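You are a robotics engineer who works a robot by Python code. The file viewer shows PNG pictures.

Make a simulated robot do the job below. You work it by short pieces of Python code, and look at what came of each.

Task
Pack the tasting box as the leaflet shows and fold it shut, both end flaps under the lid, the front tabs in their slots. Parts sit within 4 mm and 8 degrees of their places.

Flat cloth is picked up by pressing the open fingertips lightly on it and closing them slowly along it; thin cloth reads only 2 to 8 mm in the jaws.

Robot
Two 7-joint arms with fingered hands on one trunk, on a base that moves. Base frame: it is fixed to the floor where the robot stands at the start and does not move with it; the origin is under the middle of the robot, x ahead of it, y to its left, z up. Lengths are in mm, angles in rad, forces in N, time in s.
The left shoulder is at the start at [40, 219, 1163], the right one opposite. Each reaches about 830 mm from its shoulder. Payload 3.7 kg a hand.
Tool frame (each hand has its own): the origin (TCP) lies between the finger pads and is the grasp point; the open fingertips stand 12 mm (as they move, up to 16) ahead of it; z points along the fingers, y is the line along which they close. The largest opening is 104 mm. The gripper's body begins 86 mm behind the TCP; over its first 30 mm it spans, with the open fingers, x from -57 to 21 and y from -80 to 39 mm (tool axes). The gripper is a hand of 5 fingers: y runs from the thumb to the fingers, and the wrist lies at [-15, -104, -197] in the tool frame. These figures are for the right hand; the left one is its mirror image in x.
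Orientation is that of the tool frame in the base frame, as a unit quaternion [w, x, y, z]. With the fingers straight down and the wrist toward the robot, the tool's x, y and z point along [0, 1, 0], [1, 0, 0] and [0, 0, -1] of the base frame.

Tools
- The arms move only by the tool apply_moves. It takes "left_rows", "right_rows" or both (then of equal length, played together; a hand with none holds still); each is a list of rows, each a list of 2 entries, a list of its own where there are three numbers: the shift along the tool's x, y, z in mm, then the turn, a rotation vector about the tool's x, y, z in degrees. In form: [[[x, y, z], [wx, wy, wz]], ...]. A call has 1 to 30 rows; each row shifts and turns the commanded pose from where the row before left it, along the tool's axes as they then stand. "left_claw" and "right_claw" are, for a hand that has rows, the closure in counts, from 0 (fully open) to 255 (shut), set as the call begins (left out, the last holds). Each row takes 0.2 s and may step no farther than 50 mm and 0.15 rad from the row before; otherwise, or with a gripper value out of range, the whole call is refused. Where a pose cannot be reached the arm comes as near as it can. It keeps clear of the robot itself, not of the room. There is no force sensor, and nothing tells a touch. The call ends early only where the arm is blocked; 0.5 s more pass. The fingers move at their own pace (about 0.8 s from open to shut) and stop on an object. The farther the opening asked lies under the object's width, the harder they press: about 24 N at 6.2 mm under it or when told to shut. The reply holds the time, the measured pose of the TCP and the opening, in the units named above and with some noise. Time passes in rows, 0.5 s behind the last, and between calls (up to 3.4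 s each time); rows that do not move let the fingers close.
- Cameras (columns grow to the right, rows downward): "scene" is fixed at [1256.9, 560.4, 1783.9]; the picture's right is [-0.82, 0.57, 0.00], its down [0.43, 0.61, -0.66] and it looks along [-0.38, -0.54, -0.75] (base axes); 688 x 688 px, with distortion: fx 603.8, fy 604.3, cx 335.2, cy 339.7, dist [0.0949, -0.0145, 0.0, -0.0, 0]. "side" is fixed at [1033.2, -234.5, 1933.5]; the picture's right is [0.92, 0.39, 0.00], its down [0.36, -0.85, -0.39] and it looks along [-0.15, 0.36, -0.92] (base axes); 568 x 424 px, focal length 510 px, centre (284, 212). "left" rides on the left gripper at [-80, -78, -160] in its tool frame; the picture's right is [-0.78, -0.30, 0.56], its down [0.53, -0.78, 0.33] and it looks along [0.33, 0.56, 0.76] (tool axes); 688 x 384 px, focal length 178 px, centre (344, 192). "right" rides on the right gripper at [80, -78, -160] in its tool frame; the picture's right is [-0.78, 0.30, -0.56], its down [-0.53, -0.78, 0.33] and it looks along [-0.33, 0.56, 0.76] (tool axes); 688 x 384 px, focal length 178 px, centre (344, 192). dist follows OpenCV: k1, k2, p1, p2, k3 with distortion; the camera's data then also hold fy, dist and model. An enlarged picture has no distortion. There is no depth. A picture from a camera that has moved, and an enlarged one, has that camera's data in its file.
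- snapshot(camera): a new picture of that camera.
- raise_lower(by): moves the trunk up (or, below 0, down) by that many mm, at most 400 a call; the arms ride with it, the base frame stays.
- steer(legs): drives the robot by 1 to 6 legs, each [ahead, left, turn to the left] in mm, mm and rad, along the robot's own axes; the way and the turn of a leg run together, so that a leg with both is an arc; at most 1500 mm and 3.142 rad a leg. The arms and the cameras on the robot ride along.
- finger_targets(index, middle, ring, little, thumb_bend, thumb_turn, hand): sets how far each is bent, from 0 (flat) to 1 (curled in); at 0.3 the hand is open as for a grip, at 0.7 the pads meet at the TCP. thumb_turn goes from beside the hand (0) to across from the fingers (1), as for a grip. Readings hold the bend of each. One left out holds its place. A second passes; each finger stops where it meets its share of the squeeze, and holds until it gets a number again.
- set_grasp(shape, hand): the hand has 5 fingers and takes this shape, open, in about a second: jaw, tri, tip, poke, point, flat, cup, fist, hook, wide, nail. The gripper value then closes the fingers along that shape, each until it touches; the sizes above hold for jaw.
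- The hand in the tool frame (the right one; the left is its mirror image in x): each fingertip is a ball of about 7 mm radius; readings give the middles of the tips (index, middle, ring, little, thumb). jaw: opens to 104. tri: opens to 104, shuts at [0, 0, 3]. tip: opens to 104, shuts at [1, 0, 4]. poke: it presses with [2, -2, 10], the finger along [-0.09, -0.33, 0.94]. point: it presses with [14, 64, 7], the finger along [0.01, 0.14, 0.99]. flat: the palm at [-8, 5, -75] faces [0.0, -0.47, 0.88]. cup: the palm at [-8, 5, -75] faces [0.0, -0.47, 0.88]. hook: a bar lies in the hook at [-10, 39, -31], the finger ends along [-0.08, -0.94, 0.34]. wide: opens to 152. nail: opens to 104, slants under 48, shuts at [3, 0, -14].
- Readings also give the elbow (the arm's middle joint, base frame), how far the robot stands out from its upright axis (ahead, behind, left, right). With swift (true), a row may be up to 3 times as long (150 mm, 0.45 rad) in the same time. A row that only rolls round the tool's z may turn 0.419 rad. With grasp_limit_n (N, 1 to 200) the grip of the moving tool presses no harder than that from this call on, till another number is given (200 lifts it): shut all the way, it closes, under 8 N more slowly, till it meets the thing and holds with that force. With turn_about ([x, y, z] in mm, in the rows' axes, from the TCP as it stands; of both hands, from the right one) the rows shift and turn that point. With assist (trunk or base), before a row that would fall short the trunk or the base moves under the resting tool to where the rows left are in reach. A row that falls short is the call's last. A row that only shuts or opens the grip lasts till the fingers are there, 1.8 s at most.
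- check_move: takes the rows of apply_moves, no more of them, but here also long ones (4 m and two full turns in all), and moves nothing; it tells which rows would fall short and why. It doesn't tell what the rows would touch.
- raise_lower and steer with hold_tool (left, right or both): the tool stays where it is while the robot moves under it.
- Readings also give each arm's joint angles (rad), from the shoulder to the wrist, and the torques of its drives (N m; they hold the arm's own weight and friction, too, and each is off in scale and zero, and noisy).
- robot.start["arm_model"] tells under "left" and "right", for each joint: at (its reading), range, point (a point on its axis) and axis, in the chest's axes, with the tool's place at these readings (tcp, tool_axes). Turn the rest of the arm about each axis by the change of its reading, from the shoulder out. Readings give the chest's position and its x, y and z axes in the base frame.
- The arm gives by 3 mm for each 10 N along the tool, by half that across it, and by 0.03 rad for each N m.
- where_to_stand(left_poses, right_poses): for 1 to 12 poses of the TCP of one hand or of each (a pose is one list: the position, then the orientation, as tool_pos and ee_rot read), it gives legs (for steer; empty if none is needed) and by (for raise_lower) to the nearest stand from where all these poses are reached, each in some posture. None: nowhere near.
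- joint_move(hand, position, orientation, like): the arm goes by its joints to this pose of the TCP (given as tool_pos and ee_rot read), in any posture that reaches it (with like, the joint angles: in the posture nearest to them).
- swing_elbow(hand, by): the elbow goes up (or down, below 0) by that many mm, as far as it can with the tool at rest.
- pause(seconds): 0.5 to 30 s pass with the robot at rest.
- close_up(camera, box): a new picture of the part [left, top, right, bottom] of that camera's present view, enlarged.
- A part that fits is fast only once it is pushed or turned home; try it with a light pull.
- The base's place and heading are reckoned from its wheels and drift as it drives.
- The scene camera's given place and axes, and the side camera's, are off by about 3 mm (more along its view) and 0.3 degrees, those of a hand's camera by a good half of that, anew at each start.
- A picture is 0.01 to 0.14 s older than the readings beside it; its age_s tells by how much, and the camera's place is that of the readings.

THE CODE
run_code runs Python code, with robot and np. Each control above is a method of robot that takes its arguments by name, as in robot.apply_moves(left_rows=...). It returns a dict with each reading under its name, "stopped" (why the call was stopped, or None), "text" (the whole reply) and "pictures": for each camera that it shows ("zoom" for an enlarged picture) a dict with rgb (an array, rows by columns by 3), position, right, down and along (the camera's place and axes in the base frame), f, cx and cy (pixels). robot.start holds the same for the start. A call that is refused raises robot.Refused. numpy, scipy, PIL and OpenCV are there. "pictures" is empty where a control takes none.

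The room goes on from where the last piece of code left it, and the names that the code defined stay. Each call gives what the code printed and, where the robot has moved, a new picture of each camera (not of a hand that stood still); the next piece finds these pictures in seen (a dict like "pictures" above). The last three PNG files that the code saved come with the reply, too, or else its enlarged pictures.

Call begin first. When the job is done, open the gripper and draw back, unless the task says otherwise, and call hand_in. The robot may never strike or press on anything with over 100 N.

Request:
begin()

```text
The code runs in /workdir/runs/start0.
clock: 0.0
left_tool_pos: [477.5, 183.5, 1111.3]
left_ee_rot: [-0.001, 0.708, 0.707, 0.0]
left_gripper_width: 103.6
left_shape: jaw
left_bend: [0.3, 0.3, 0.3, 0.3, 0.3, 0.97]
left_fingertips: [[-6.0, 58.4, 2.4], [11.3, 59.1, 5.2], [27.8, 59.9, 0.2], [43.4, 57.0, -19.0], [-0.1, -58.8, 1.8]]
left_joint angles: [1.564, 0.81, -1.042, 2.004, 1.182, -1.766, 1.035]
left_joint torques: [12.52, 0.87, 6.21, -0.76, -0.43, 0.25, -0.18]
left_elbow: [272.5, 436.9, 1170.3]
right_tool_pos: [453.6, -199.1, 1148.5]
right_ee_rot: [-0.001, 0.707, 0.707, -0.001]
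right_gripper_width: 103.6
right_shape: jaw
right_bend: [0.3, 0.3, 0.3, 0.3, 0.3, 0.97]
right_fingertips: [[5.6, 57.2, 3.3], [-11.4, 59.2, 3.4], [-27.3, 59.0, 0.2], [-43.1, 57.1, -19.3], [0.0, -58.9, 2.5]]
right_joint angles: [1.524, 0.792, -0.827, 2.028, -1.923, 1.944, -2.154]
right_joint torques: [13.94, -0.69, 6.23, -1.45, -0.61, -0.67, 0.0]
right_elbow: [273.8, -435.3, 1164.6]
trunk travel left (down, up): [-400.0, 71.0]
robot x, y, heading: [0.4, -2.4, 0.002]
stands out: [555.0, 343.0, 511.0, 511.0]
chest position: [3.0, -0.4, 1160.9]
chest axes: [[1.0, 0.0, -0.0022], [0.0, 1.0, 0.0], [0.0022, 0.0, 1.0]]
at 0 s; pictures: scene, right, left, side
```

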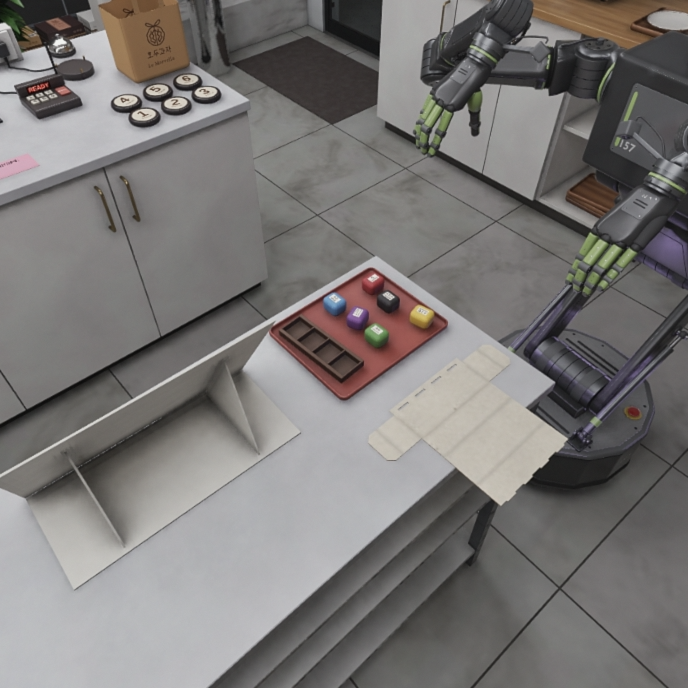

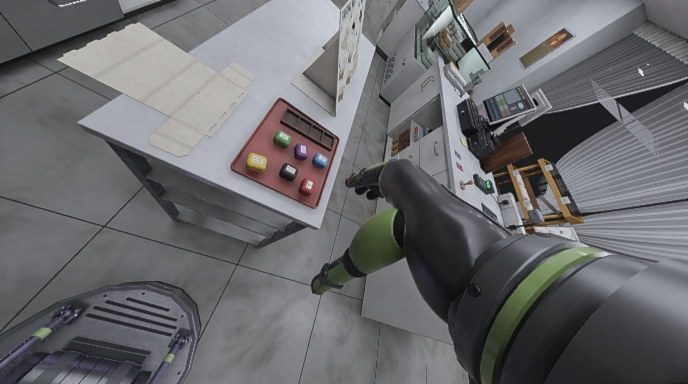

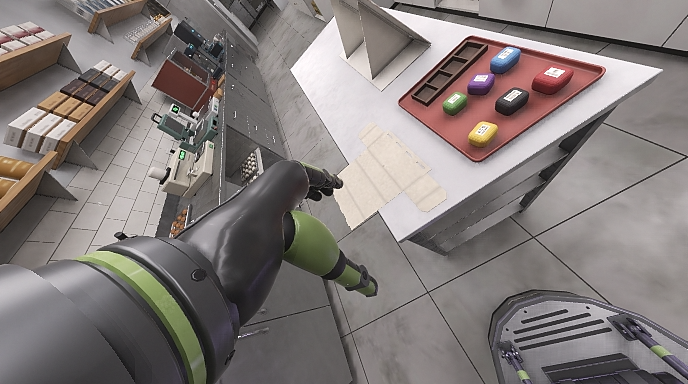

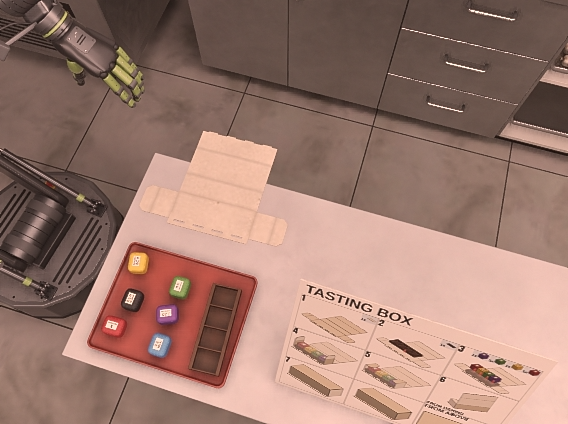

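```python
r=robot.close_up(camera="side",box=[270,260,568,424])
print(r['text'])
r=robot.close_up(camera="side",box=[70,220,280,400])
r=robot.close_up(camera="side",box=[120,110,310,260])
print(robot.start.keys())
print(robot.start['arm_model'])
```

```text
1.91 times; it has an f, cx and cy of its own
dict_keys(['stopped', 'text', 'clock', 'left_tool_pos', 'left_ee_rot', 'left_gripper_width', 'left_shape', 'left_bend', 'left_fingertips', 'left_joint angles', 'left_joint torques', 'left_elbow', 'right_tool_pos', 'right_ee_rot', 'right_gripper_width', 'right_shape', 'right_bend', 'right_fingertips', 'right_joint angles', 'right_joint torques', 'right_elbow', 'trunk travel left (down, up)', 'robot x, y, heading', 'stands out', 'chest position', 'chest axes', 'pictures', 'arm_model'])
{'left': {'at': [1.56399, 0.81018, -1.04161, 2.00277, 1.18229, -1.7661, 1.03585], 'range': [[-1.15192, 2.96706], [-0.40143, 2.56563], [-2.56563, 2.56563], [0.03491, 2.51327], [-2.86234, 2.86234], [-2.00713, 2.00713], [-3.00197, 3.00197]], 'point': [[37.4, 150.6, 0.7], [37.4, 219.2, 0.7], [103.0, 288.1, 0.4], [268.7, 437.1, 9.7], [312.8, 366.2, 56.7], [368.8, 198.2, 147.7], [402.0, 198.2, 103.9]], 'axis': [[0.0, -1.0, 0.0], [0.0045, 0.0, 1.0], [-0.6893, -0.7244, 0.0031], [0.3618, -0.348, -0.8649], [-0.2813, 0.8437, -0.4572], [-0.6854, -0.5101, -0.5196], [-0.6042, 0.0003, 0.7968]], 'slides': [False, False, False, False, False, False, False], 'tcp': [473.8, 183.1, -49.2], 'tool_axes': [[-0.0001, 1.0, -0.0004], [1.0, 0.0001, 0.003], [0.003, -0.0004, -1.0]]}, 'right': {'at': [1.52385, 0.7922, -0.82729, 2.02755, -1.92318, 1.94377, -2.15286], 'range': [[-1.15192, 2.96706], [-0.40143, 2.56563], [-2.56563, 2.56563], [0.03491, 2.51327], [-2.86234, 2.86234], [-2.00713, 2.00713], [-3.00197, 3.00197]], 'point':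 [[37.4, -150.6, 0.7], [37.4, -219.1, 0.7], [104.2, -286.9, -2.3], [271.1, -434.6, 3.8], [306.1, -369.9, 65.2], [343.4, -215.0, 184.6], [376.7, -215.0, 140.7]], 'axis': [[0.0, -1.0, 0.0], [-0.0447, 0.0, -0.999], [0.7016, -0.7119, -0.0313], [-0.4485, -0.4753, 0.7569], [0.1875, 0.778, 0.5996], [-0.6654, 0.5497, -0.5051], [0.6046, -0.0001, -0.7966]], 'slides': [False, False, False, False, False, False, False], 'tcp': [448.6, -200.0, -12.3], 'tool_axes': [[0.0, 1.0, -0.0002], [1.0, 0.0, 0.0034], [0.0034, -0.0002, -1.0]]}}
at 0 s; pictures: 002_zoom.png, 003_zoom.png, 004_zoom.png
```

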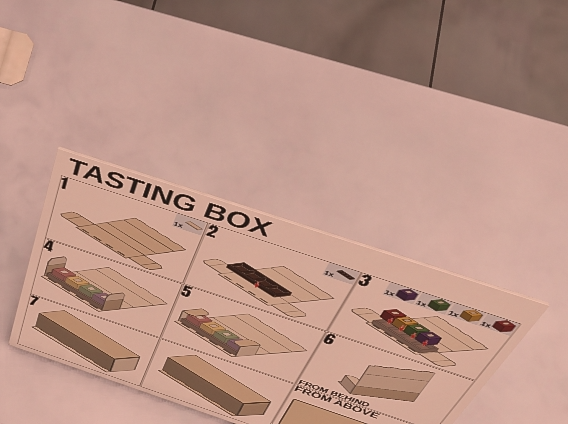

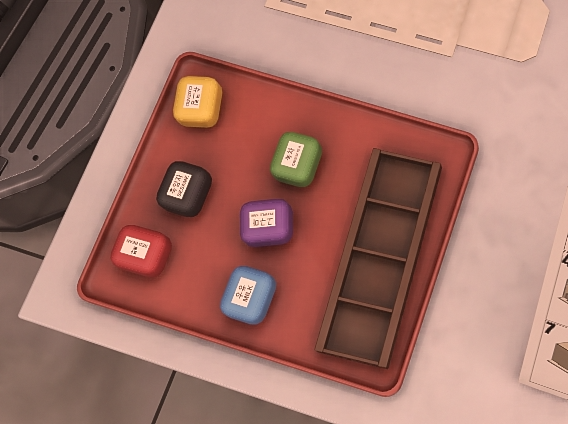

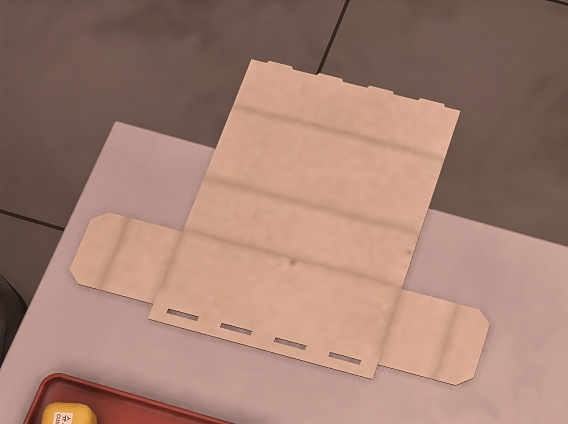

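```python
r=robot.close_up(camera="side",box=[280,285,390,370])
r=robot.close_up(camera="side",box=[360,305,470,390])
r=robot.close_up(camera="side",box=[440,330,550,415])
```

```text
at 0 s; pictures: 005_zoom.png, 006_zoom.png, 007_zoom.png
```

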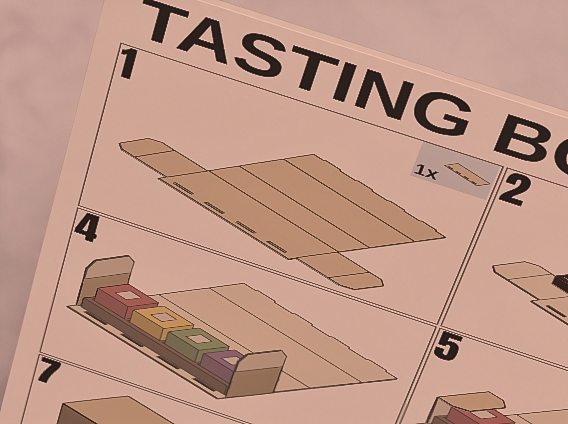

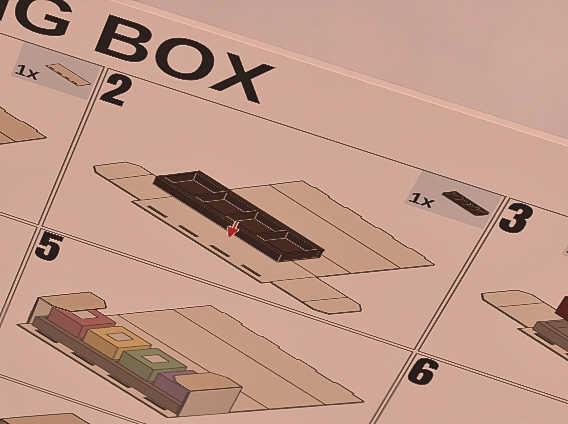

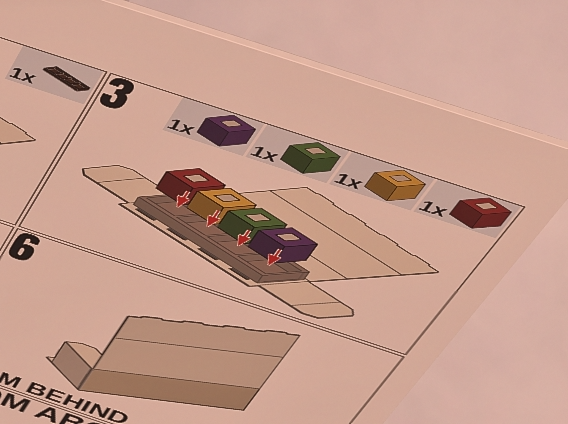

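```python
r=robot.close_up(camera="side",box=[270,335,380,420])
r=robot.close_up(camera="side",box=[340,339,450,424])
r=robot.close_up(camera="side",box=[410,339,520,424])
```

```text
at 0 s; pictures: 008_zoom.png, 009_zoom.png, 010_zoom.png
```

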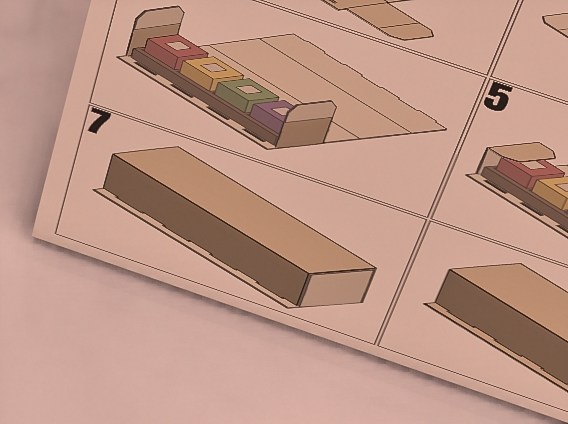

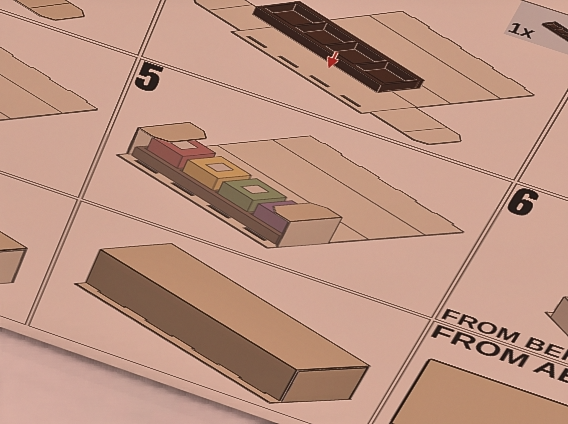

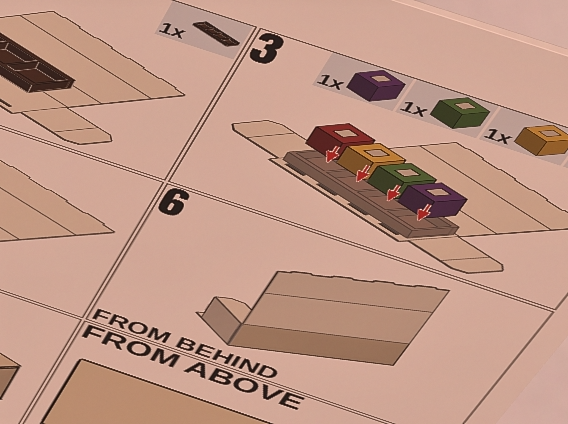

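```python
for k,v in robot.start['pictures'].items():
    print(k,{a:(b if a!='rgb' else b.shape) for a,b in v.items()})
z1=robot.close_up(camera="scene",box=[355,320,575,540])['pictures']['zoom']
z2=robot.close_up(camera="scene",box=[260,240,460,440])['pictures']['zoom']
z3=robot.close_up(camera="right",box=[280,0,400,120])['pictures']['zoom']
for v in (z1,z2,z3): print({a:(b if a!='rgb' else b.shape) for a,b in v.items()})
import os; print(os.listdir('.'))
```

```text
scene {'position': array([1256.9,  560.4, 1783.9]), 'right': array([-0.8202,  0.572 ,  0.    ]), 'down': array([ 0.4277,  0.6133, -0.664 ]), 'along': array([-0.3798, -0.5446, -0.7478]), 'f': 603.8, 'cx': 335.2, 'cy': 339.7, 'fy': 604.3, 'dist': array([ 0.0949, -0.0145,  0.    , -0.    ,  0.    ]), 'model': 'radial', 'age_s': 0.039, 'rgb': (688, 688, 3)}
right {'position': array([ 375.9, -120.1, 1309. ]), 'right': array([ 0.2964, -0.7758,  0.5569]), 'down': array([-0.7763, -0.5354, -0.3326]), 'along': array([ 0.5563, -0.3338, -0.761 ]), 'f': 178.0, 'cx': 344.0, 'cy': 192.0, 'age_s': 0.032, 'rgb': (384, 688, 3)}
left {'position': array([ 401.8,  103.5, 1271. ]), 'right': array([-0.2968, -0.7767, -0.5557]), 'down': array([-0.7774,  0.5344, -0.3317]), 'along': array([ 0.5546,  0.3335, -0.7623]), 'f': 178.0, 'cx': 344.0, 'cy': 192.0, 'age_s': 0.049, 'rgb': (384, 688, 3)}
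side {'position': array([1033.2, -234.5, 1933.5]), 'right': array([0.9201, 0.3916, 0.    ]), 'down': array([ 0.3609, -0.8481, -0.3879]), 'along': array([-0.1519,  0.3569, -0.9217]), 'f': 509.7, 'cx': 284.0, 'cy': 212.0, 'age_s': 0.019, 'rgb': (424, 568, 3)}
{'position': array([1256.9,  560.4, 1783.9]), 'right': array([-0.8202,  0.572 ,  0.    ]), 'down': array([ 0.4277,  0.6133, -0.664 ]), 'along': array([-0.3798, -0.5446, -0.7478]), 'f': 1907.4, 'cx': -60.5, 'cy': 62.1, 'age_s': 0.039, 'rgb': (688, 688, 3)}
{'position': array([1256.9,  560.4, 1783.9]), 'right': array([-0.8202,  0.572 ,  0.    ]), 'down': array([ 0.4277,  0.6133, -0.664 ]), 'along': array([-0.3798, -0.5446, -0.7478]), 'f': 2082.8, 'cx': 259.0, 'cy': 342.9, 'age_s': 0.039, 'rgb': (688, 688, 3)}
{'position': array([ 375.9, -120.1, 1309. ]), 'right': array([ 0.2964, -0.7758,  0.5569]), 'down': array([-0.7763, -0.5354, -0.3326]), 'along': array([ 0.5563, -0.3338, -0.761 ]), 'f': 569.6, 'cx': 356.8, 'cy': 614.4, 'age_s': 0.032, 'rgb': (384, 688, 3)}
['now.json', '.link', '.new', '.mark', '.shown', 'printed.txt', 'pics']
at 0 s; pictures: 011_zoom.png, 012_zoom.png, 013_zoom.png
```

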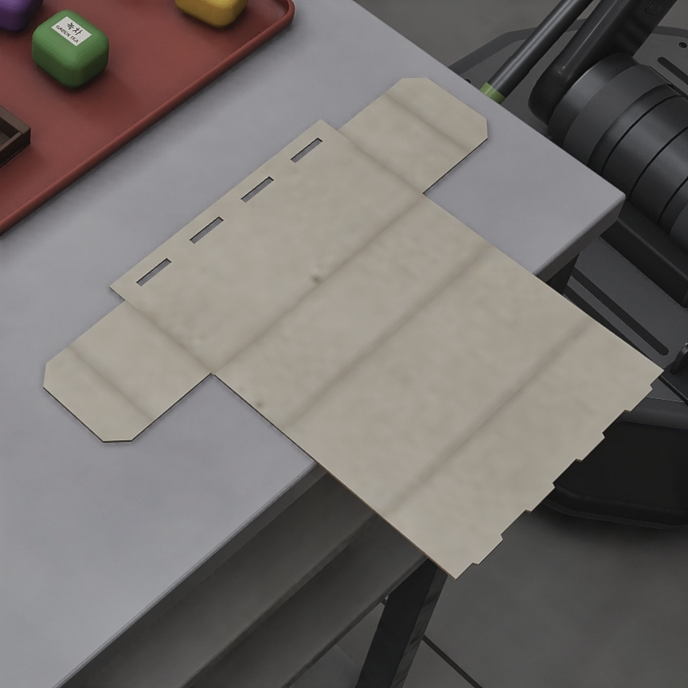

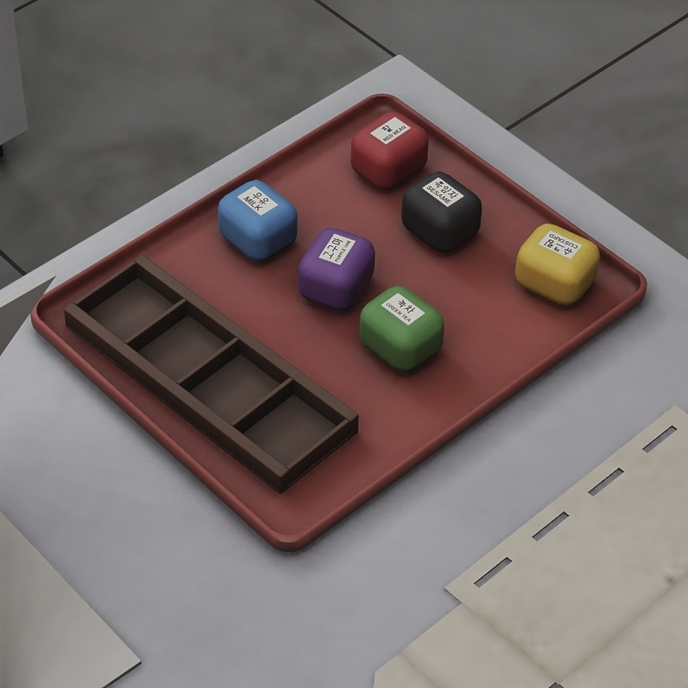

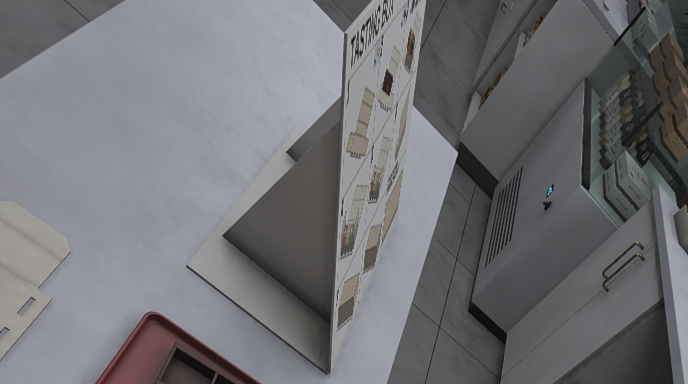

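```python
import cv2
from PIL import Image, ImageDraw
from scipy.spatial.transform import Rotation as Rot
np.set_printoptions(precision=1,suppress=True)
def ray(p,u,v):
    if 'dist' in p and p.get('dist') is not None:
        K=np.array([[p['f'],0,p['cx']],[0,p.get('fy',p['f']),p['cy']],[0,0,1]])
        x,y=cv2.undistortPoints(np.array([[[u,v]]],float),K,np.array(p['dist']))[0,0]
    else:
        x=(u-p['cx'])/p['f']; y=(v-p['cy'])/p['f']
    d=x*np.array(p['right'])+y*np.array(p['down'])+np.array(p['along'])
    return np.array(p['position'],float),d/np.linalg.norm(d)
def onz(p,u,v,z):
    o,d=ray(p,u,v); return o+d*(z-o[2])/d[2]
def tri(*obs):
    A=np.zeros((3,3));b=np.zeros(3);rs=[]
    for p,u,v in obs:
        o,d=ray(p,u,v);M=np.eye(3)-np.outer(d,d);A+=M;b+=M@o;rs.append((o,M))
    X=np.linalg.solve(A,b)
    return X,[round(float(np.linalg.norm(M@(X-o))),1) for o,M in rs]
def proj(p,X):
    q=np.array(X,float)-p['position'];x=q@p['right']/(q@p['along']);y=q@p['down']/(q@p['along'])
    if 'dist' in p and p.get('dist') is not None:
        r2=x*x+y*y;k=1+p['dist'][0]*r2+p['dist'][1]*r2*r2;x*=k;y*=k
    return np.array([p['cx']+p['f']*x,p['cy']+p.get('fy',p['f'])*y])
def zoom(cam,box):
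    return robot.close_up(camera=cam,box=[int(round(b)) for b in box])['pictures']['zoom']
s1=zoom('side',[120,110,310,260])
l1=zoom('left',[320,110,460,240])
r1=zoom('right',[50,10,270,165])
```

```text
at 0 s; pictures: 014_zoom.png, 015_zoom.png, 016_zoom.png
```

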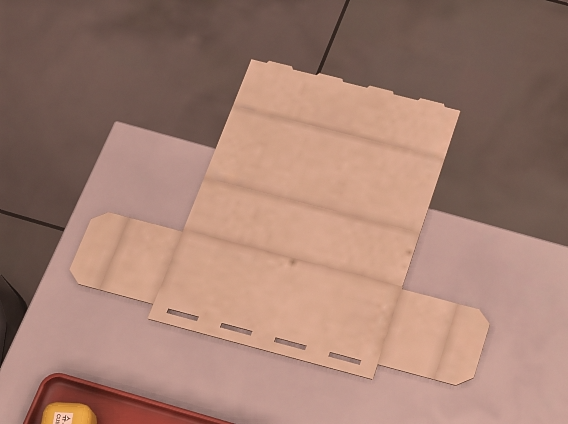

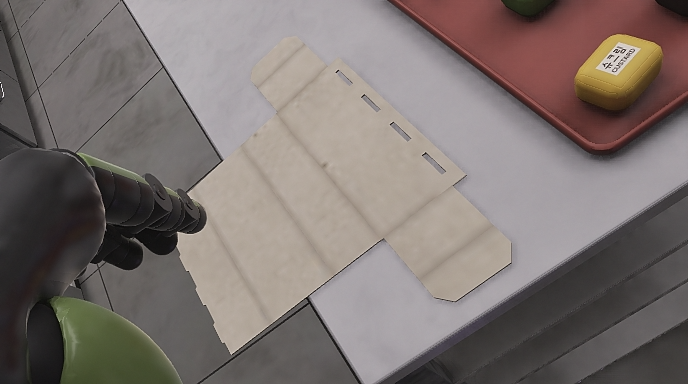

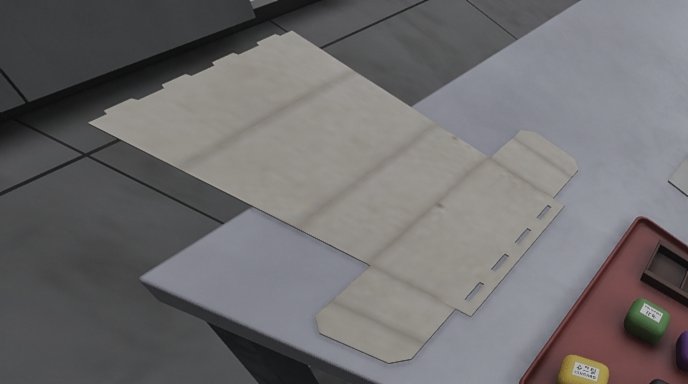

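```python
pts={
'front near':[(z1,321,119),(s1,148,319),(l1,467,176),(r1,471,316)],
'front far':[(z1,110,287),(s1,373,379),(l1,339,56),(r1,564,206)],
'lid near':[(z1,665,372),(s1,251,59),(l1,231,355),(r1,88,123)],
'lid far':[(z1,455,578),(s1,459,111),(r1,293,30)],
'back near':[(z1,423,193),(s1,184,230),(l1,384,238),(r1,370,264)],
'back far':[(z1,213,374),(s1,403,289),(l1,277,113),(r1,490,157)],
'table corner':[(z1,625,197),(s1,116,122),(r1,140,277)],
}
for k,o in pts.items():
    X,res=tri(*o);print(k,X,res)
    print('    ',[onz(p,u,v,X[2]).round(1).tolist() for p,u,v in o])
```

```text
front near [616.6  55.9 851.3] [6.3, 2.7, 1.8, 3.8]
     [[611.7, 60.0, 851.3], [619.4, 55.1, 851.3], [615.5, 54.4, 851.3], [619.9, 53.8, 851.3]]
front far [806.2  79.8 851.9] [6.5, 1.9, 2.5, 3.4]
     [[802.6, 85.3, 851.9], [808.1, 79.5, 851.9], [806.3, 77.2, 851.9], [809.3, 77.7, 851.9]]
lid near [585.  308.3 851.6] [7.1, 2.1, 2.0, 3.6]
     [[578.9, 312.6, 851.6], [586.6, 306.4, 851.6], [585.1, 306.1, 851.6], [588.0, 306.2, 851.6]]
lid far [774.1 331.2 853.9] [6.1, 2.4, 4.3]
     [[769.8, 335.6, 853.9], [774.9, 328.6, 853.9], [777.7, 328.8, 853.9]]
back near [607.  136.7 852.7] [6.6, 2.6, 2.6, 3.6]
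     [[601.5, 140.8, 852.7], [609.8, 136.6, 852.7], [606.0, 134.2, 852.7], [610.0, 134.7, 852.7]]
back far [796.3 160.9 851.8] [7.0, 2.2, 1.7, 4.7]
     [[791.6, 166.1, 851.8], [798.2, 159.5, 851.8], [794.9, 159.3, 851.8], [801.1, 159.0, 851.8]]
table corner [504.8 209.  848.5] [6.5, 3.0, 3.8]
     [[498.6, 212.4, 848.5], [506.9, 206.1, 848.5], [507.8, 206.6, 848.5]]
at 0 s; pictures: none, as the robot has not moved
```

```python
P=robot.start['pictures']
sd=P['side'];sc=P['scene']
for uv in [(155,153),(63,354),(568,266),(290,423)]: print('table',onz(sd,*uv,850))
for uv in [(200,65),(500,140)]: print('cabinet left',onz(sd,*uv,0))
for uv in [(268,285),(0,430),(385,128),(540,205)]: print('cabinets',onz(sc,*uv,0))
for z in (150,250):
  for uv in [(122,240),(115,215),(90,185),(80,305),(40,315)]: print('base',z,onz(sd,*uv,z))
a=zoom('right',[140,115,220,165])
b=zoom('left',[400,180,460,215])
c=zoom('scene',[360,405,440,475])
```

```text
table [506.1 205.4 850. ]
table [ 559.4 -286.2  850. ]
table [1482.2  311.6  850. ]
table [1041.5 -224.1  850. ]
cabinet left [  60.  1047.5   -0. ]
cabinet left [1450.4 1198.8    0. ]
cabinets [  407.9 -1160.6     0. ]
cabinets [ 1521.4 -1054.5     0. ]
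cabinets [ -791.7 -1886.3     0. ]
cabinets [-959.5 -886.2    0. ]
base 150 [230.3 117.  150. ]
base 150 [155.2 194.1 150. ]
base 150 [  1.6 265.8 150. ]
base 150 [ 216.8 -152.9  150. ]
base 150 [ 106.9 -238.   150. ]
base 250 [275.3  97.3 250. ]
base 250 [204.5 170.1 250. ]
base 250 [ 59.5 237.7 250. ]
base 250 [ 262.6 -157.5  250. ]
base 250 [ 158.8 -237.8  250. ]
at 0 s; pictures: 017_zoom.png, 018_zoom.png, 019_zoom.png
```

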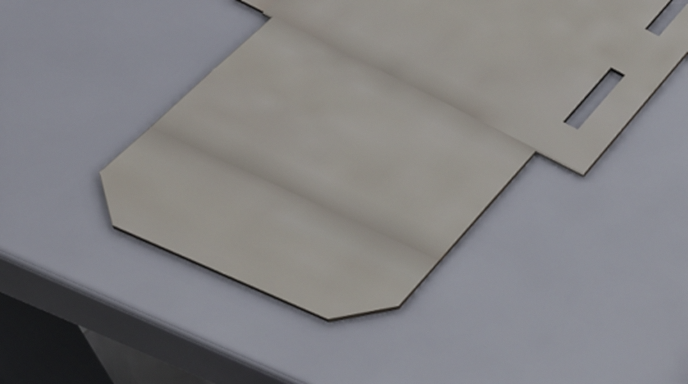

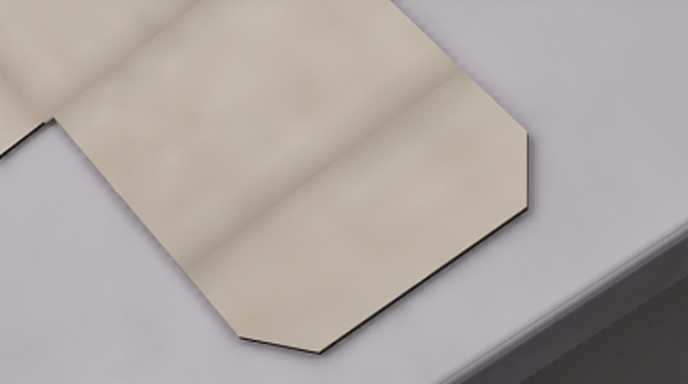

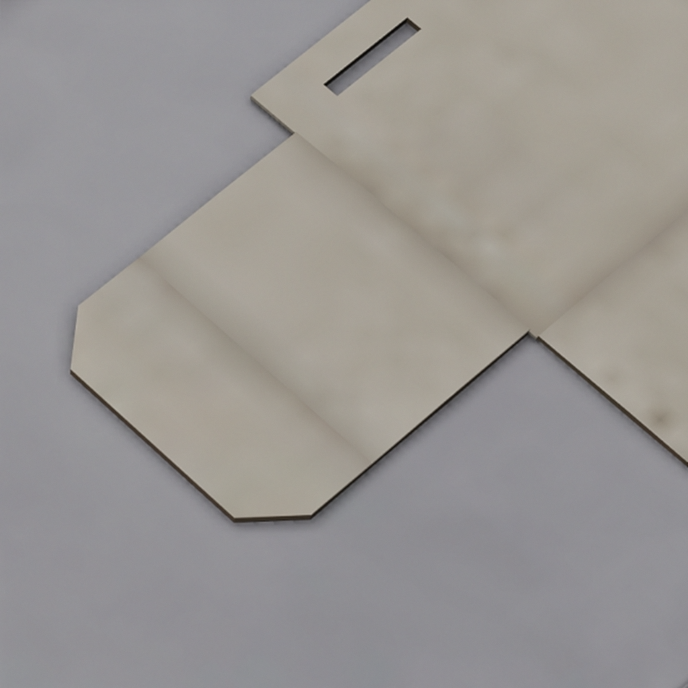

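```python
# leaflet plane from corners
zs=zoom('side',[270,260,568,424]); 
TL=tri((sd,301,278),(sc,273,321),(z3,345,34))
TR=tri((sd,557,361),(sc,0,471))
BL=tri((sd,275,382),(z3,330,374))
print(TL,TR,BL)
zz=[zoom('side',b) for b in ([270,275,365,346],[340,295,435,366],[405,310,500,381],[465,325,560,396],[270,335,365,406],[340,353,435,424],[405,353,500,424],[465,353,560,424])]
o=TL[0];ex=np.array([np.cos(.125),np.sin(.125),0]);ey=BL[0]-o;ey-=ex*(ey@ex);H=np.linalg.norm(ey);ey/=H
print(H,ey)
def rectify(ps,o,ex,ey,w,h,s):
    U,V=np.meshgrid(np.arange(int(w*s))/s,np.arange(int(h*s))/s)
    X=o+U[...,None]*ex+V[...,None]*ey
    out=np.zeros(U.shape+(3,),np.uint8)
    for p in ps:
        q=X-p['position'];d=q@p['along'];x=q@p['right']/d;y=q@p['down']/d
        if 'dist' in p and p.get('dist') is not None:
            r2=x*x+y*y;k=1+p['dist'][0]*r2+p['dist'][1]*r2*r2;x=x*k;y=y*k
        u=(p['cx']+p['f']*x).astype(np.float32);v=(p['cy']+p.get('fy',p['f'])*y).astype(np.float32)
        im=cv2.remap(p['rgb'],u,v,cv2.INTER_CUBIC)
        m=(u>=1)&(v>=1)&(u<p['rgb'].shape[1]-2)&(v<p['rgb'].shape[0]-2)&(d>0)
        out[m]=im[m]
    return out
im=rectify([zs]+zz,o-10*ex-10*ey,ex,ey,500,H+20,3)
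Image.fromarray(im).save('leaflet.png')
```

```text
(array([ 971.7,  -16.1, 1114.5]), [1.5, 2.7, 3.2]) (array([1377.1,   16.6, 1120.4]), [6.4, 6.4]) (array([ 984. , -167.9,  857.2]), [2.1, 2.1])
298.92858982859053 [ 0.1 -0.5 -0.9]
at 0 s; pictures: leaflet.png
```

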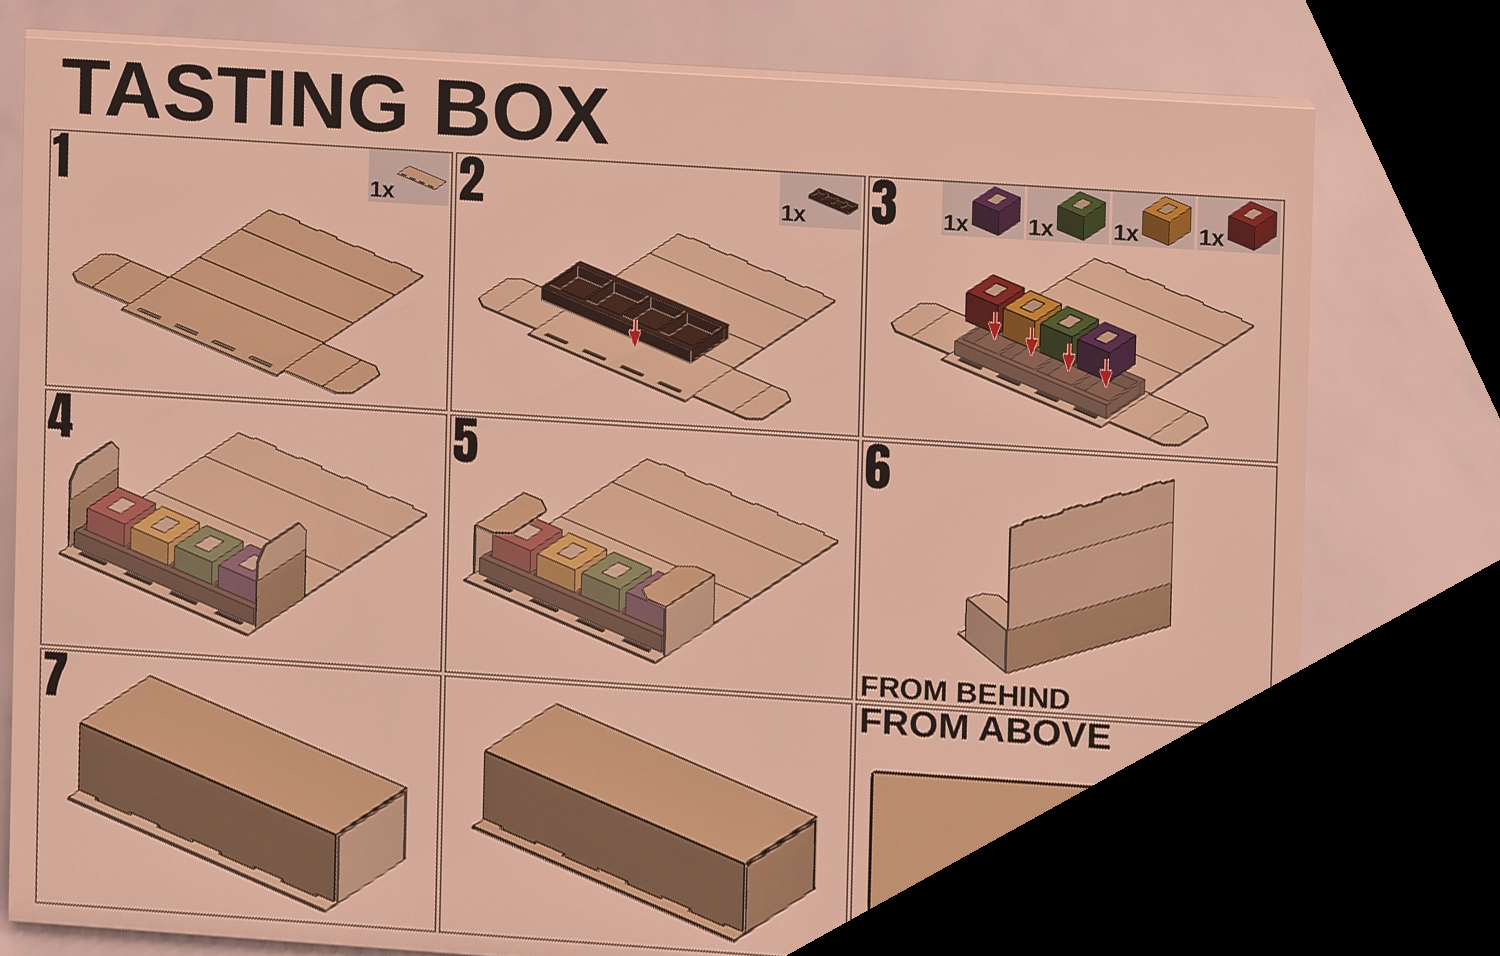

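```python
im=rectify([zs]+zz,o+280*ex+45*ey,ex,ey,145,95,9)
Image.fromarray(im).save('leaflet3.png')
def topview(ps,x0,x1,y0,y1,z,s,name=None,grid=10,ang=0,org=(0,0)):
    c,sn=np.cos(ang),np.sin(ang)
    e1=np.array([c,sn,0]);e2=np.array([-sn,c,0])
    o=np.array([org[0],org[1],z])+x0*e1+y1*e2
    im=rectify(ps,o,e1,-e2,x1-x0,y1-y0,s)
    I=Image.fromarray(im);D=ImageDraw.Draw(I)
    if grid:
        for x in np.arange(np.ceil(x0/grid)*grid,x1,grid):
            for y in np.arange(np.ceil(y0/grid)*grid,y1,grid):
                u=(x-x0)*s;v=(y1-y)*s
                D.ellipse([u-1,v-1,u+1,v+1],fill=(0,255,255) if (x%50 or y%50) else (255,255,0))
        st=grid*2 if s*grid<30 else grid
        for x in np.arange(np.ceil(x0/st)*st,x1,st): D.text(((x-x0)*s-8,2),str(int(x)),fill=(255,255,0))
        for y in np.arange(np.ceil(y0/st)*st,y1,st): D.text((2,(y1-y)*s-5),str(int(y)),fill=(255,255,0))
    if name: I.save(name)
    return I
s2=zoom('side',[70,220,280,400])
topview([s1],500,920,20,360,852,3,'blank.png')
topview([s2],540,900,-280,20,880,3,'tray.png')
```

```text
at 0 s; pictures: leaflet3.png, blank.png, tray.png
```

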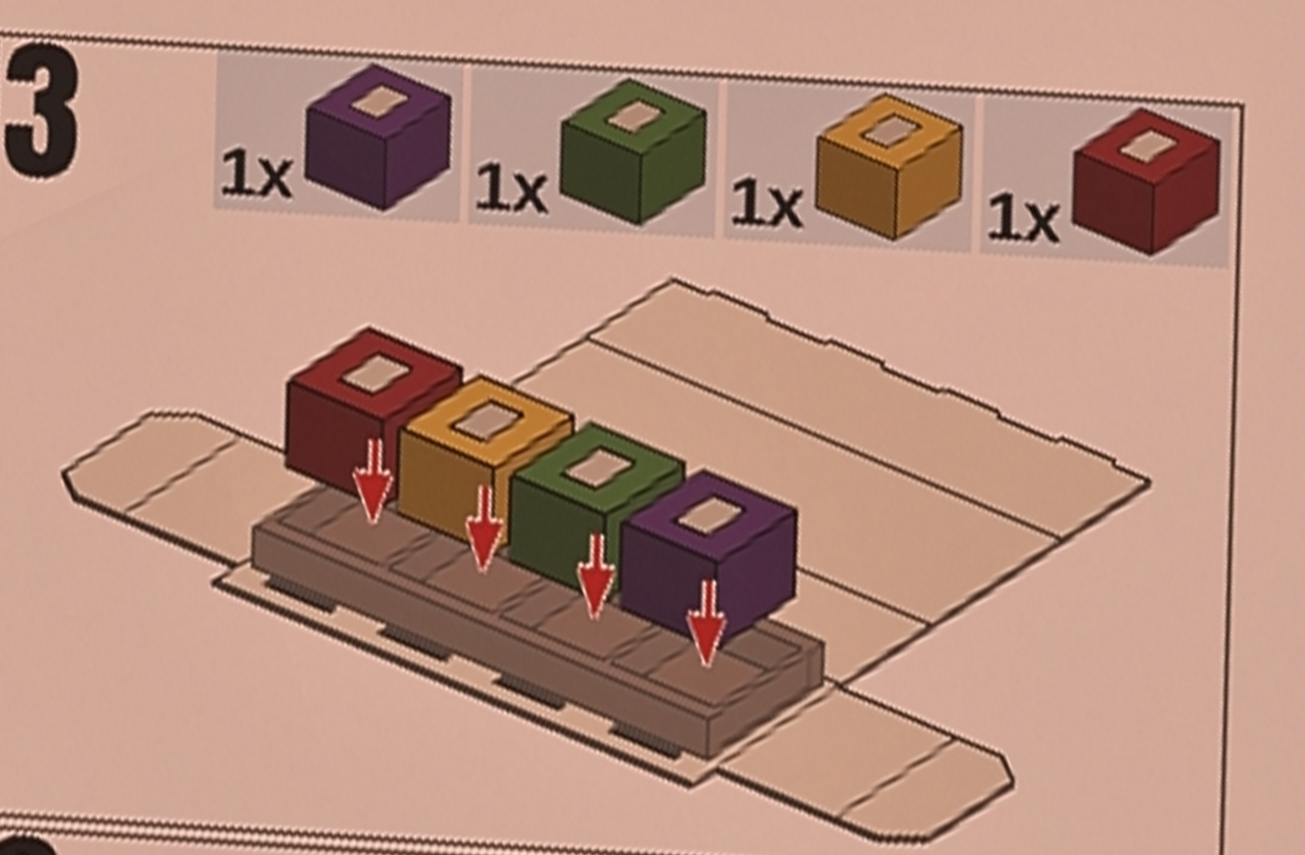

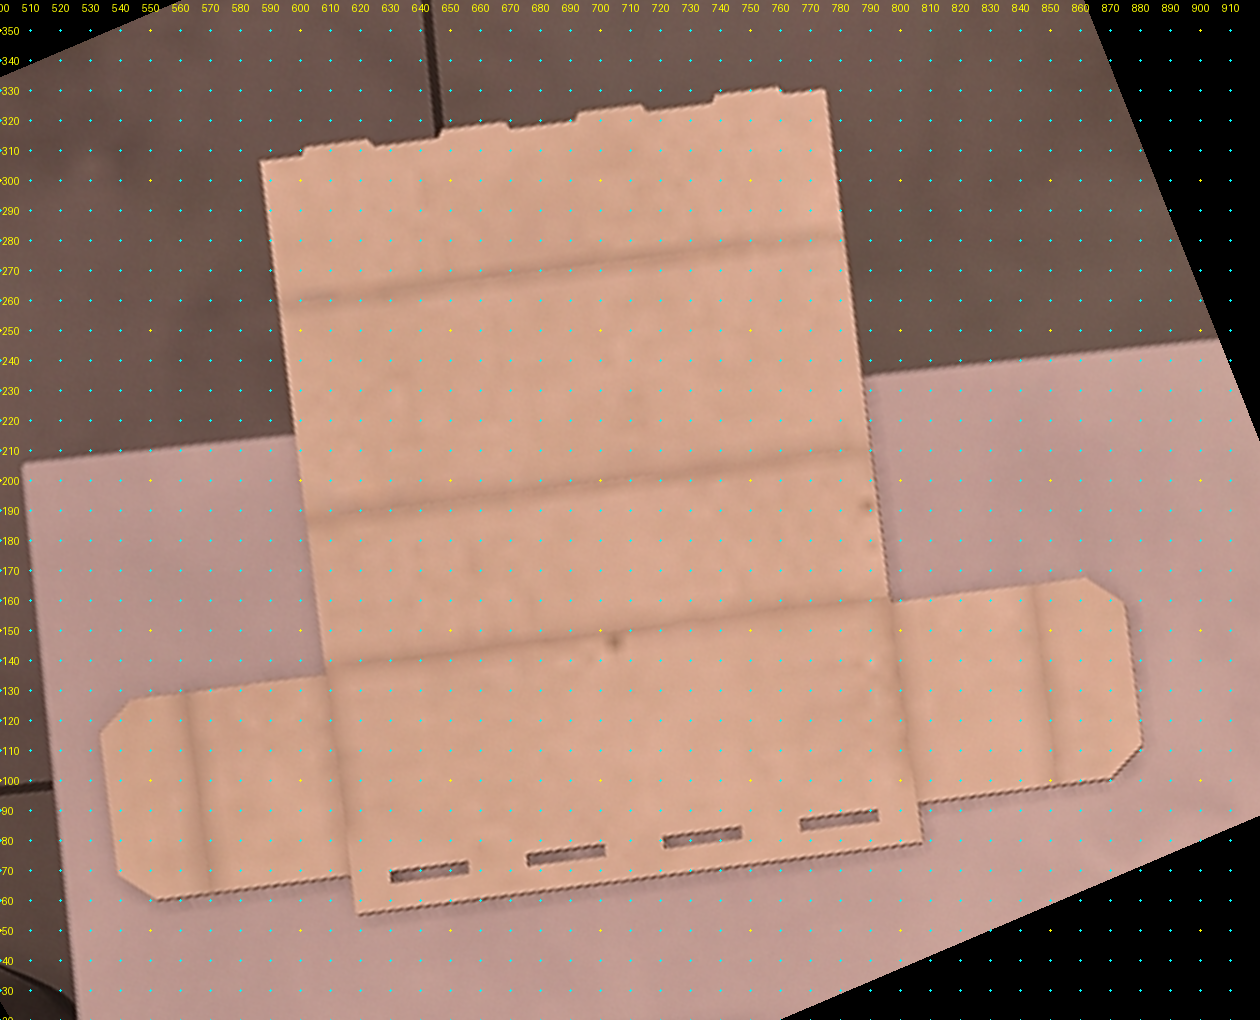

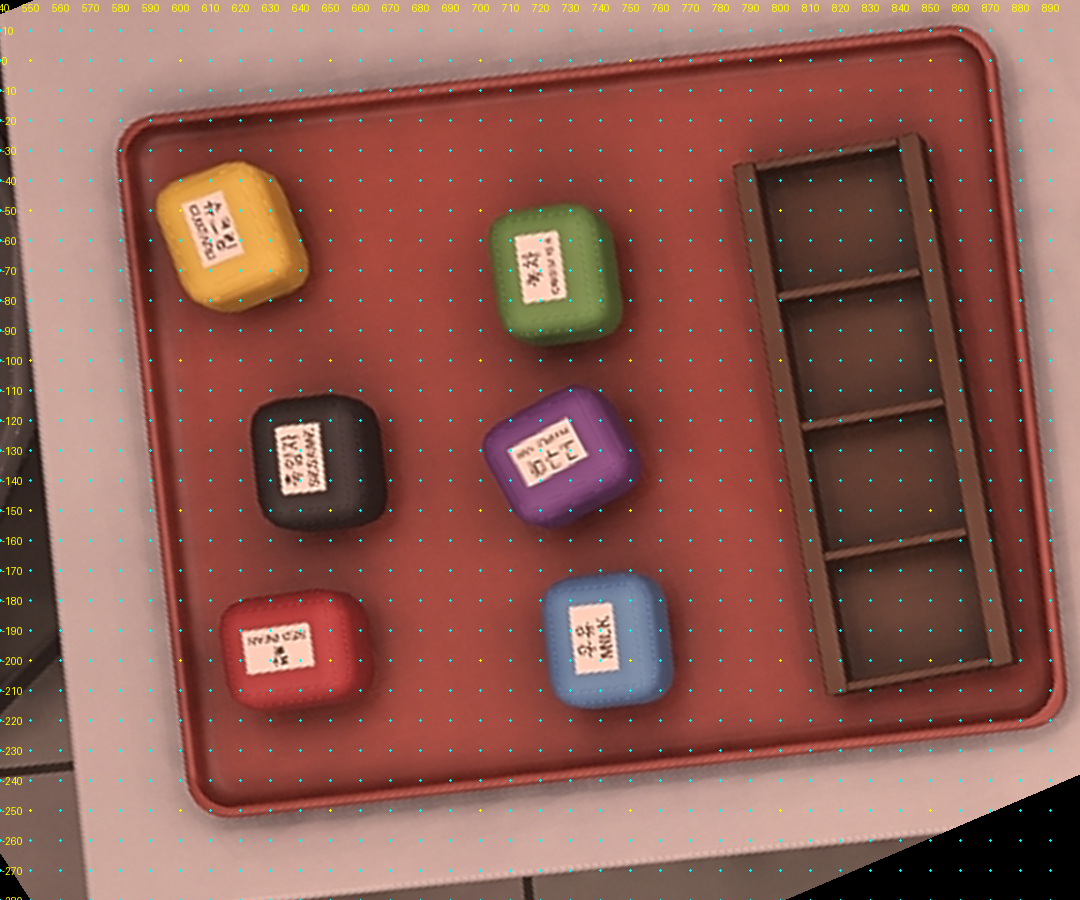

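```python
from scipy.optimize import least_squares
S=dict(robot.start)
def q2R(q): return Rot.from_quat([q[1],q[2],q[3],q[0]]).as_matrix()
def R2q(R):
    q=Rot.from_matrix(R).as_quat(); return [float(q[3]),float(q[0]),float(q[1]),float(q[2])]
def meas(h): return np.array(S[h+'_tool_pos'],float),q2R(S[h+'_ee_rot'])
def Rz(d): return Rot.from_euler('z',d,degrees=True).as_matrix()
def Rx(d): return Rot.from_euler('x',d,degrees=True).as_matrix()
def Ry(d): return Rot.from_euler('y',d,degrees=True).as_matrix()
RD=np.array([[0,1,0],[1,0,0],[0,0,-1.]]).T
def Rdown(yaw): return Rz(yaw)@RD
AM=robot.start['arm_model']
def fk(h,q):
    m=AM[h];R=np.eye(3);t=np.zeros(3);pts=[]
    for i in range(7):
        a=np.array(m['axis'][i],float);a/=np.linalg.norm(a);p=np.array(m['point'][i],float)
        pts.append(R@p+t)
        Ri=Rot.from_rotvec(a*(q[i]-m['at'][i])).as_matrix()
        t=t+R@(p-Ri@p);R=R@Ri
    return R@np.array(m['tcp'])+t,R@np.array(m['tool_axes']).T,pts
def ik(h,p,R,chest,head=0,q0=None,tries=1,margin=0.08):
    C=Rz(head);pl=C.T@(np.array(p)-chest);Rl=C.T@R
    lo,hi=np.array(AM[h]['range']).T;lo=lo+margin;hi=hi-margin
    rng=np.random.default_rng(0);out=[]
    for k in range(tries):
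        qq=np.clip(np.array(AM[h]['at'] if q0 is None else q0),lo+1e-3,hi-1e-3) if k==0 else rng.uniform(lo,hi)
        def f(q):
            a,b,_=fk(h,q);return np.r_[(a-pl)/100,Rot.from_matrix(b@Rl.T).as_rotvec(),0.003*(q-qq)]
        s=least_squares(f,qq,bounds=(lo,hi),max_nfev=60)
        e=f(s.x);out.append((round(100*np.linalg.norm(e[:3])+57.3*np.linalg.norm(e[3:6]),1),s.x,C@fk(h,s.x)[2][3]+chest))
    out.sort(key=lambda a:a[0]);return out if tries>1 else out[0]
for h in ('left','right'):
    a,b,_=fk(h,S[h+'_joint angles']);print(a+S['chest position'],meas(h)[0])
L=P['left'];Rr=P['right']
a=zoom('left',[470,250,688,384]);b=zoom('right',[0,240,240,384]);c=zoom('side',[0,130,200,330])
```

```text
[ 476.6  182.5 1111.6] [ 477.5  183.5 1111.3]
[ 451.5 -200.3 1148.7] [ 453.6 -199.1 1148.5]
at 0 s; pictures: 030_zoom.png, 031_zoom.png, 032_zoom.png
```

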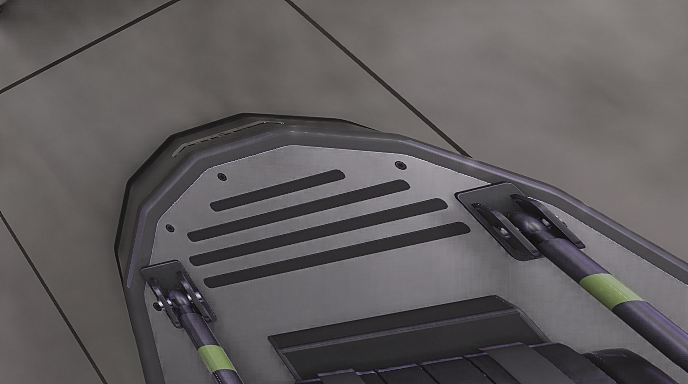

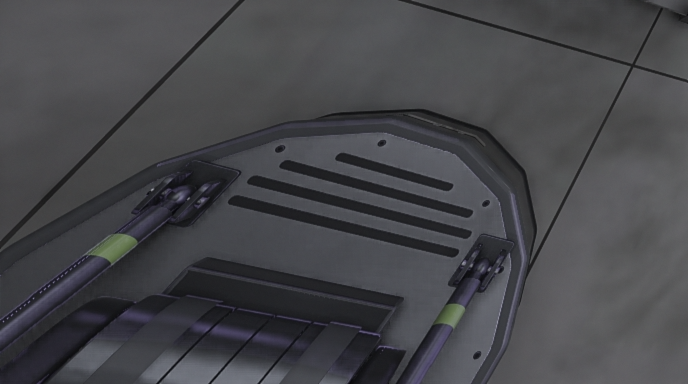

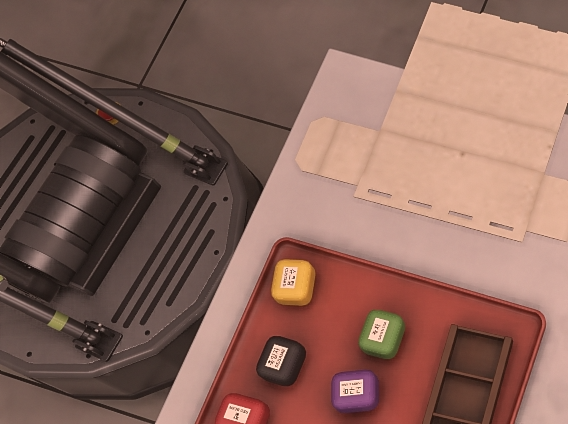

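```python
print(tri((a,222,177),(b,381,143),(c,249,198)))
print(tri((a,401,165),(b,486,203),(c,147,332)))
for z in (50,150,250): print(z,onz(a,248,113,z),onz(a,172,136,z),onz(b,420,110,z),onz(b,480,126,z))
print('legs',onz(sc,470,563,0),onz(Rr,177,221,0),onz(Rr,258,247,0),onz(L,446,254,0),onz(L,522,210,0))
print(tri((Rr,177,221),(L,446,254)),tri((Rr,258,247),(L,522,210)))
def poselist(p,R): return [float(x) for x in p]+R2q(R)
print(robot.where_to_stand(right_poses=[poselist([832,-118,866],Rdown(10)),poselist([705,113,868],Rdown(97)),poselist([634,-196,880],Rdown(4)),poselist([611,-56,880],Rdown(108)),poselist([770,121,885],Rdown(97))])['text'])
```

```text
(array([254.9,  63.4, 356.6]), [21.7, 42.3, 63.0])
(array([ 195.4, -120.3,  251.9]), [2.7, 1.8, 2.7])
50 [252.2 -59.2  50. ] [252.9  49.3  50. ] [256.4  55.3  50. ] [261.3 -38.2  50. ]
150 [264.5 -45.9 150. ] [265.1  53.8 150. ] [265.9  41.3 150. ] [270.4 -44.7 150. ]
250 [276.7 -32.6 250. ] [277.3  58.2 250. ] [275.4  27.4 250. ] [279.5 -51.3 250. ]
legs [527.5 206.8   0. ] [524.4 180.2   0. ] [ 576.1 -263.9    0. ] [522.6 182.7   0. ] [ 570.3 -262.5    0. ]
(array([525. , 183.5, -14.2]), [1.0, 1.0]) (array([ 573.6, -263.8,   -3.1]), [2.9, 2.9])
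legs: [[225.0, 150.0, 0.0], [0.0, 0.0, 0.262]]
by: 0.0
at 0 s; pictures: scene, side
```

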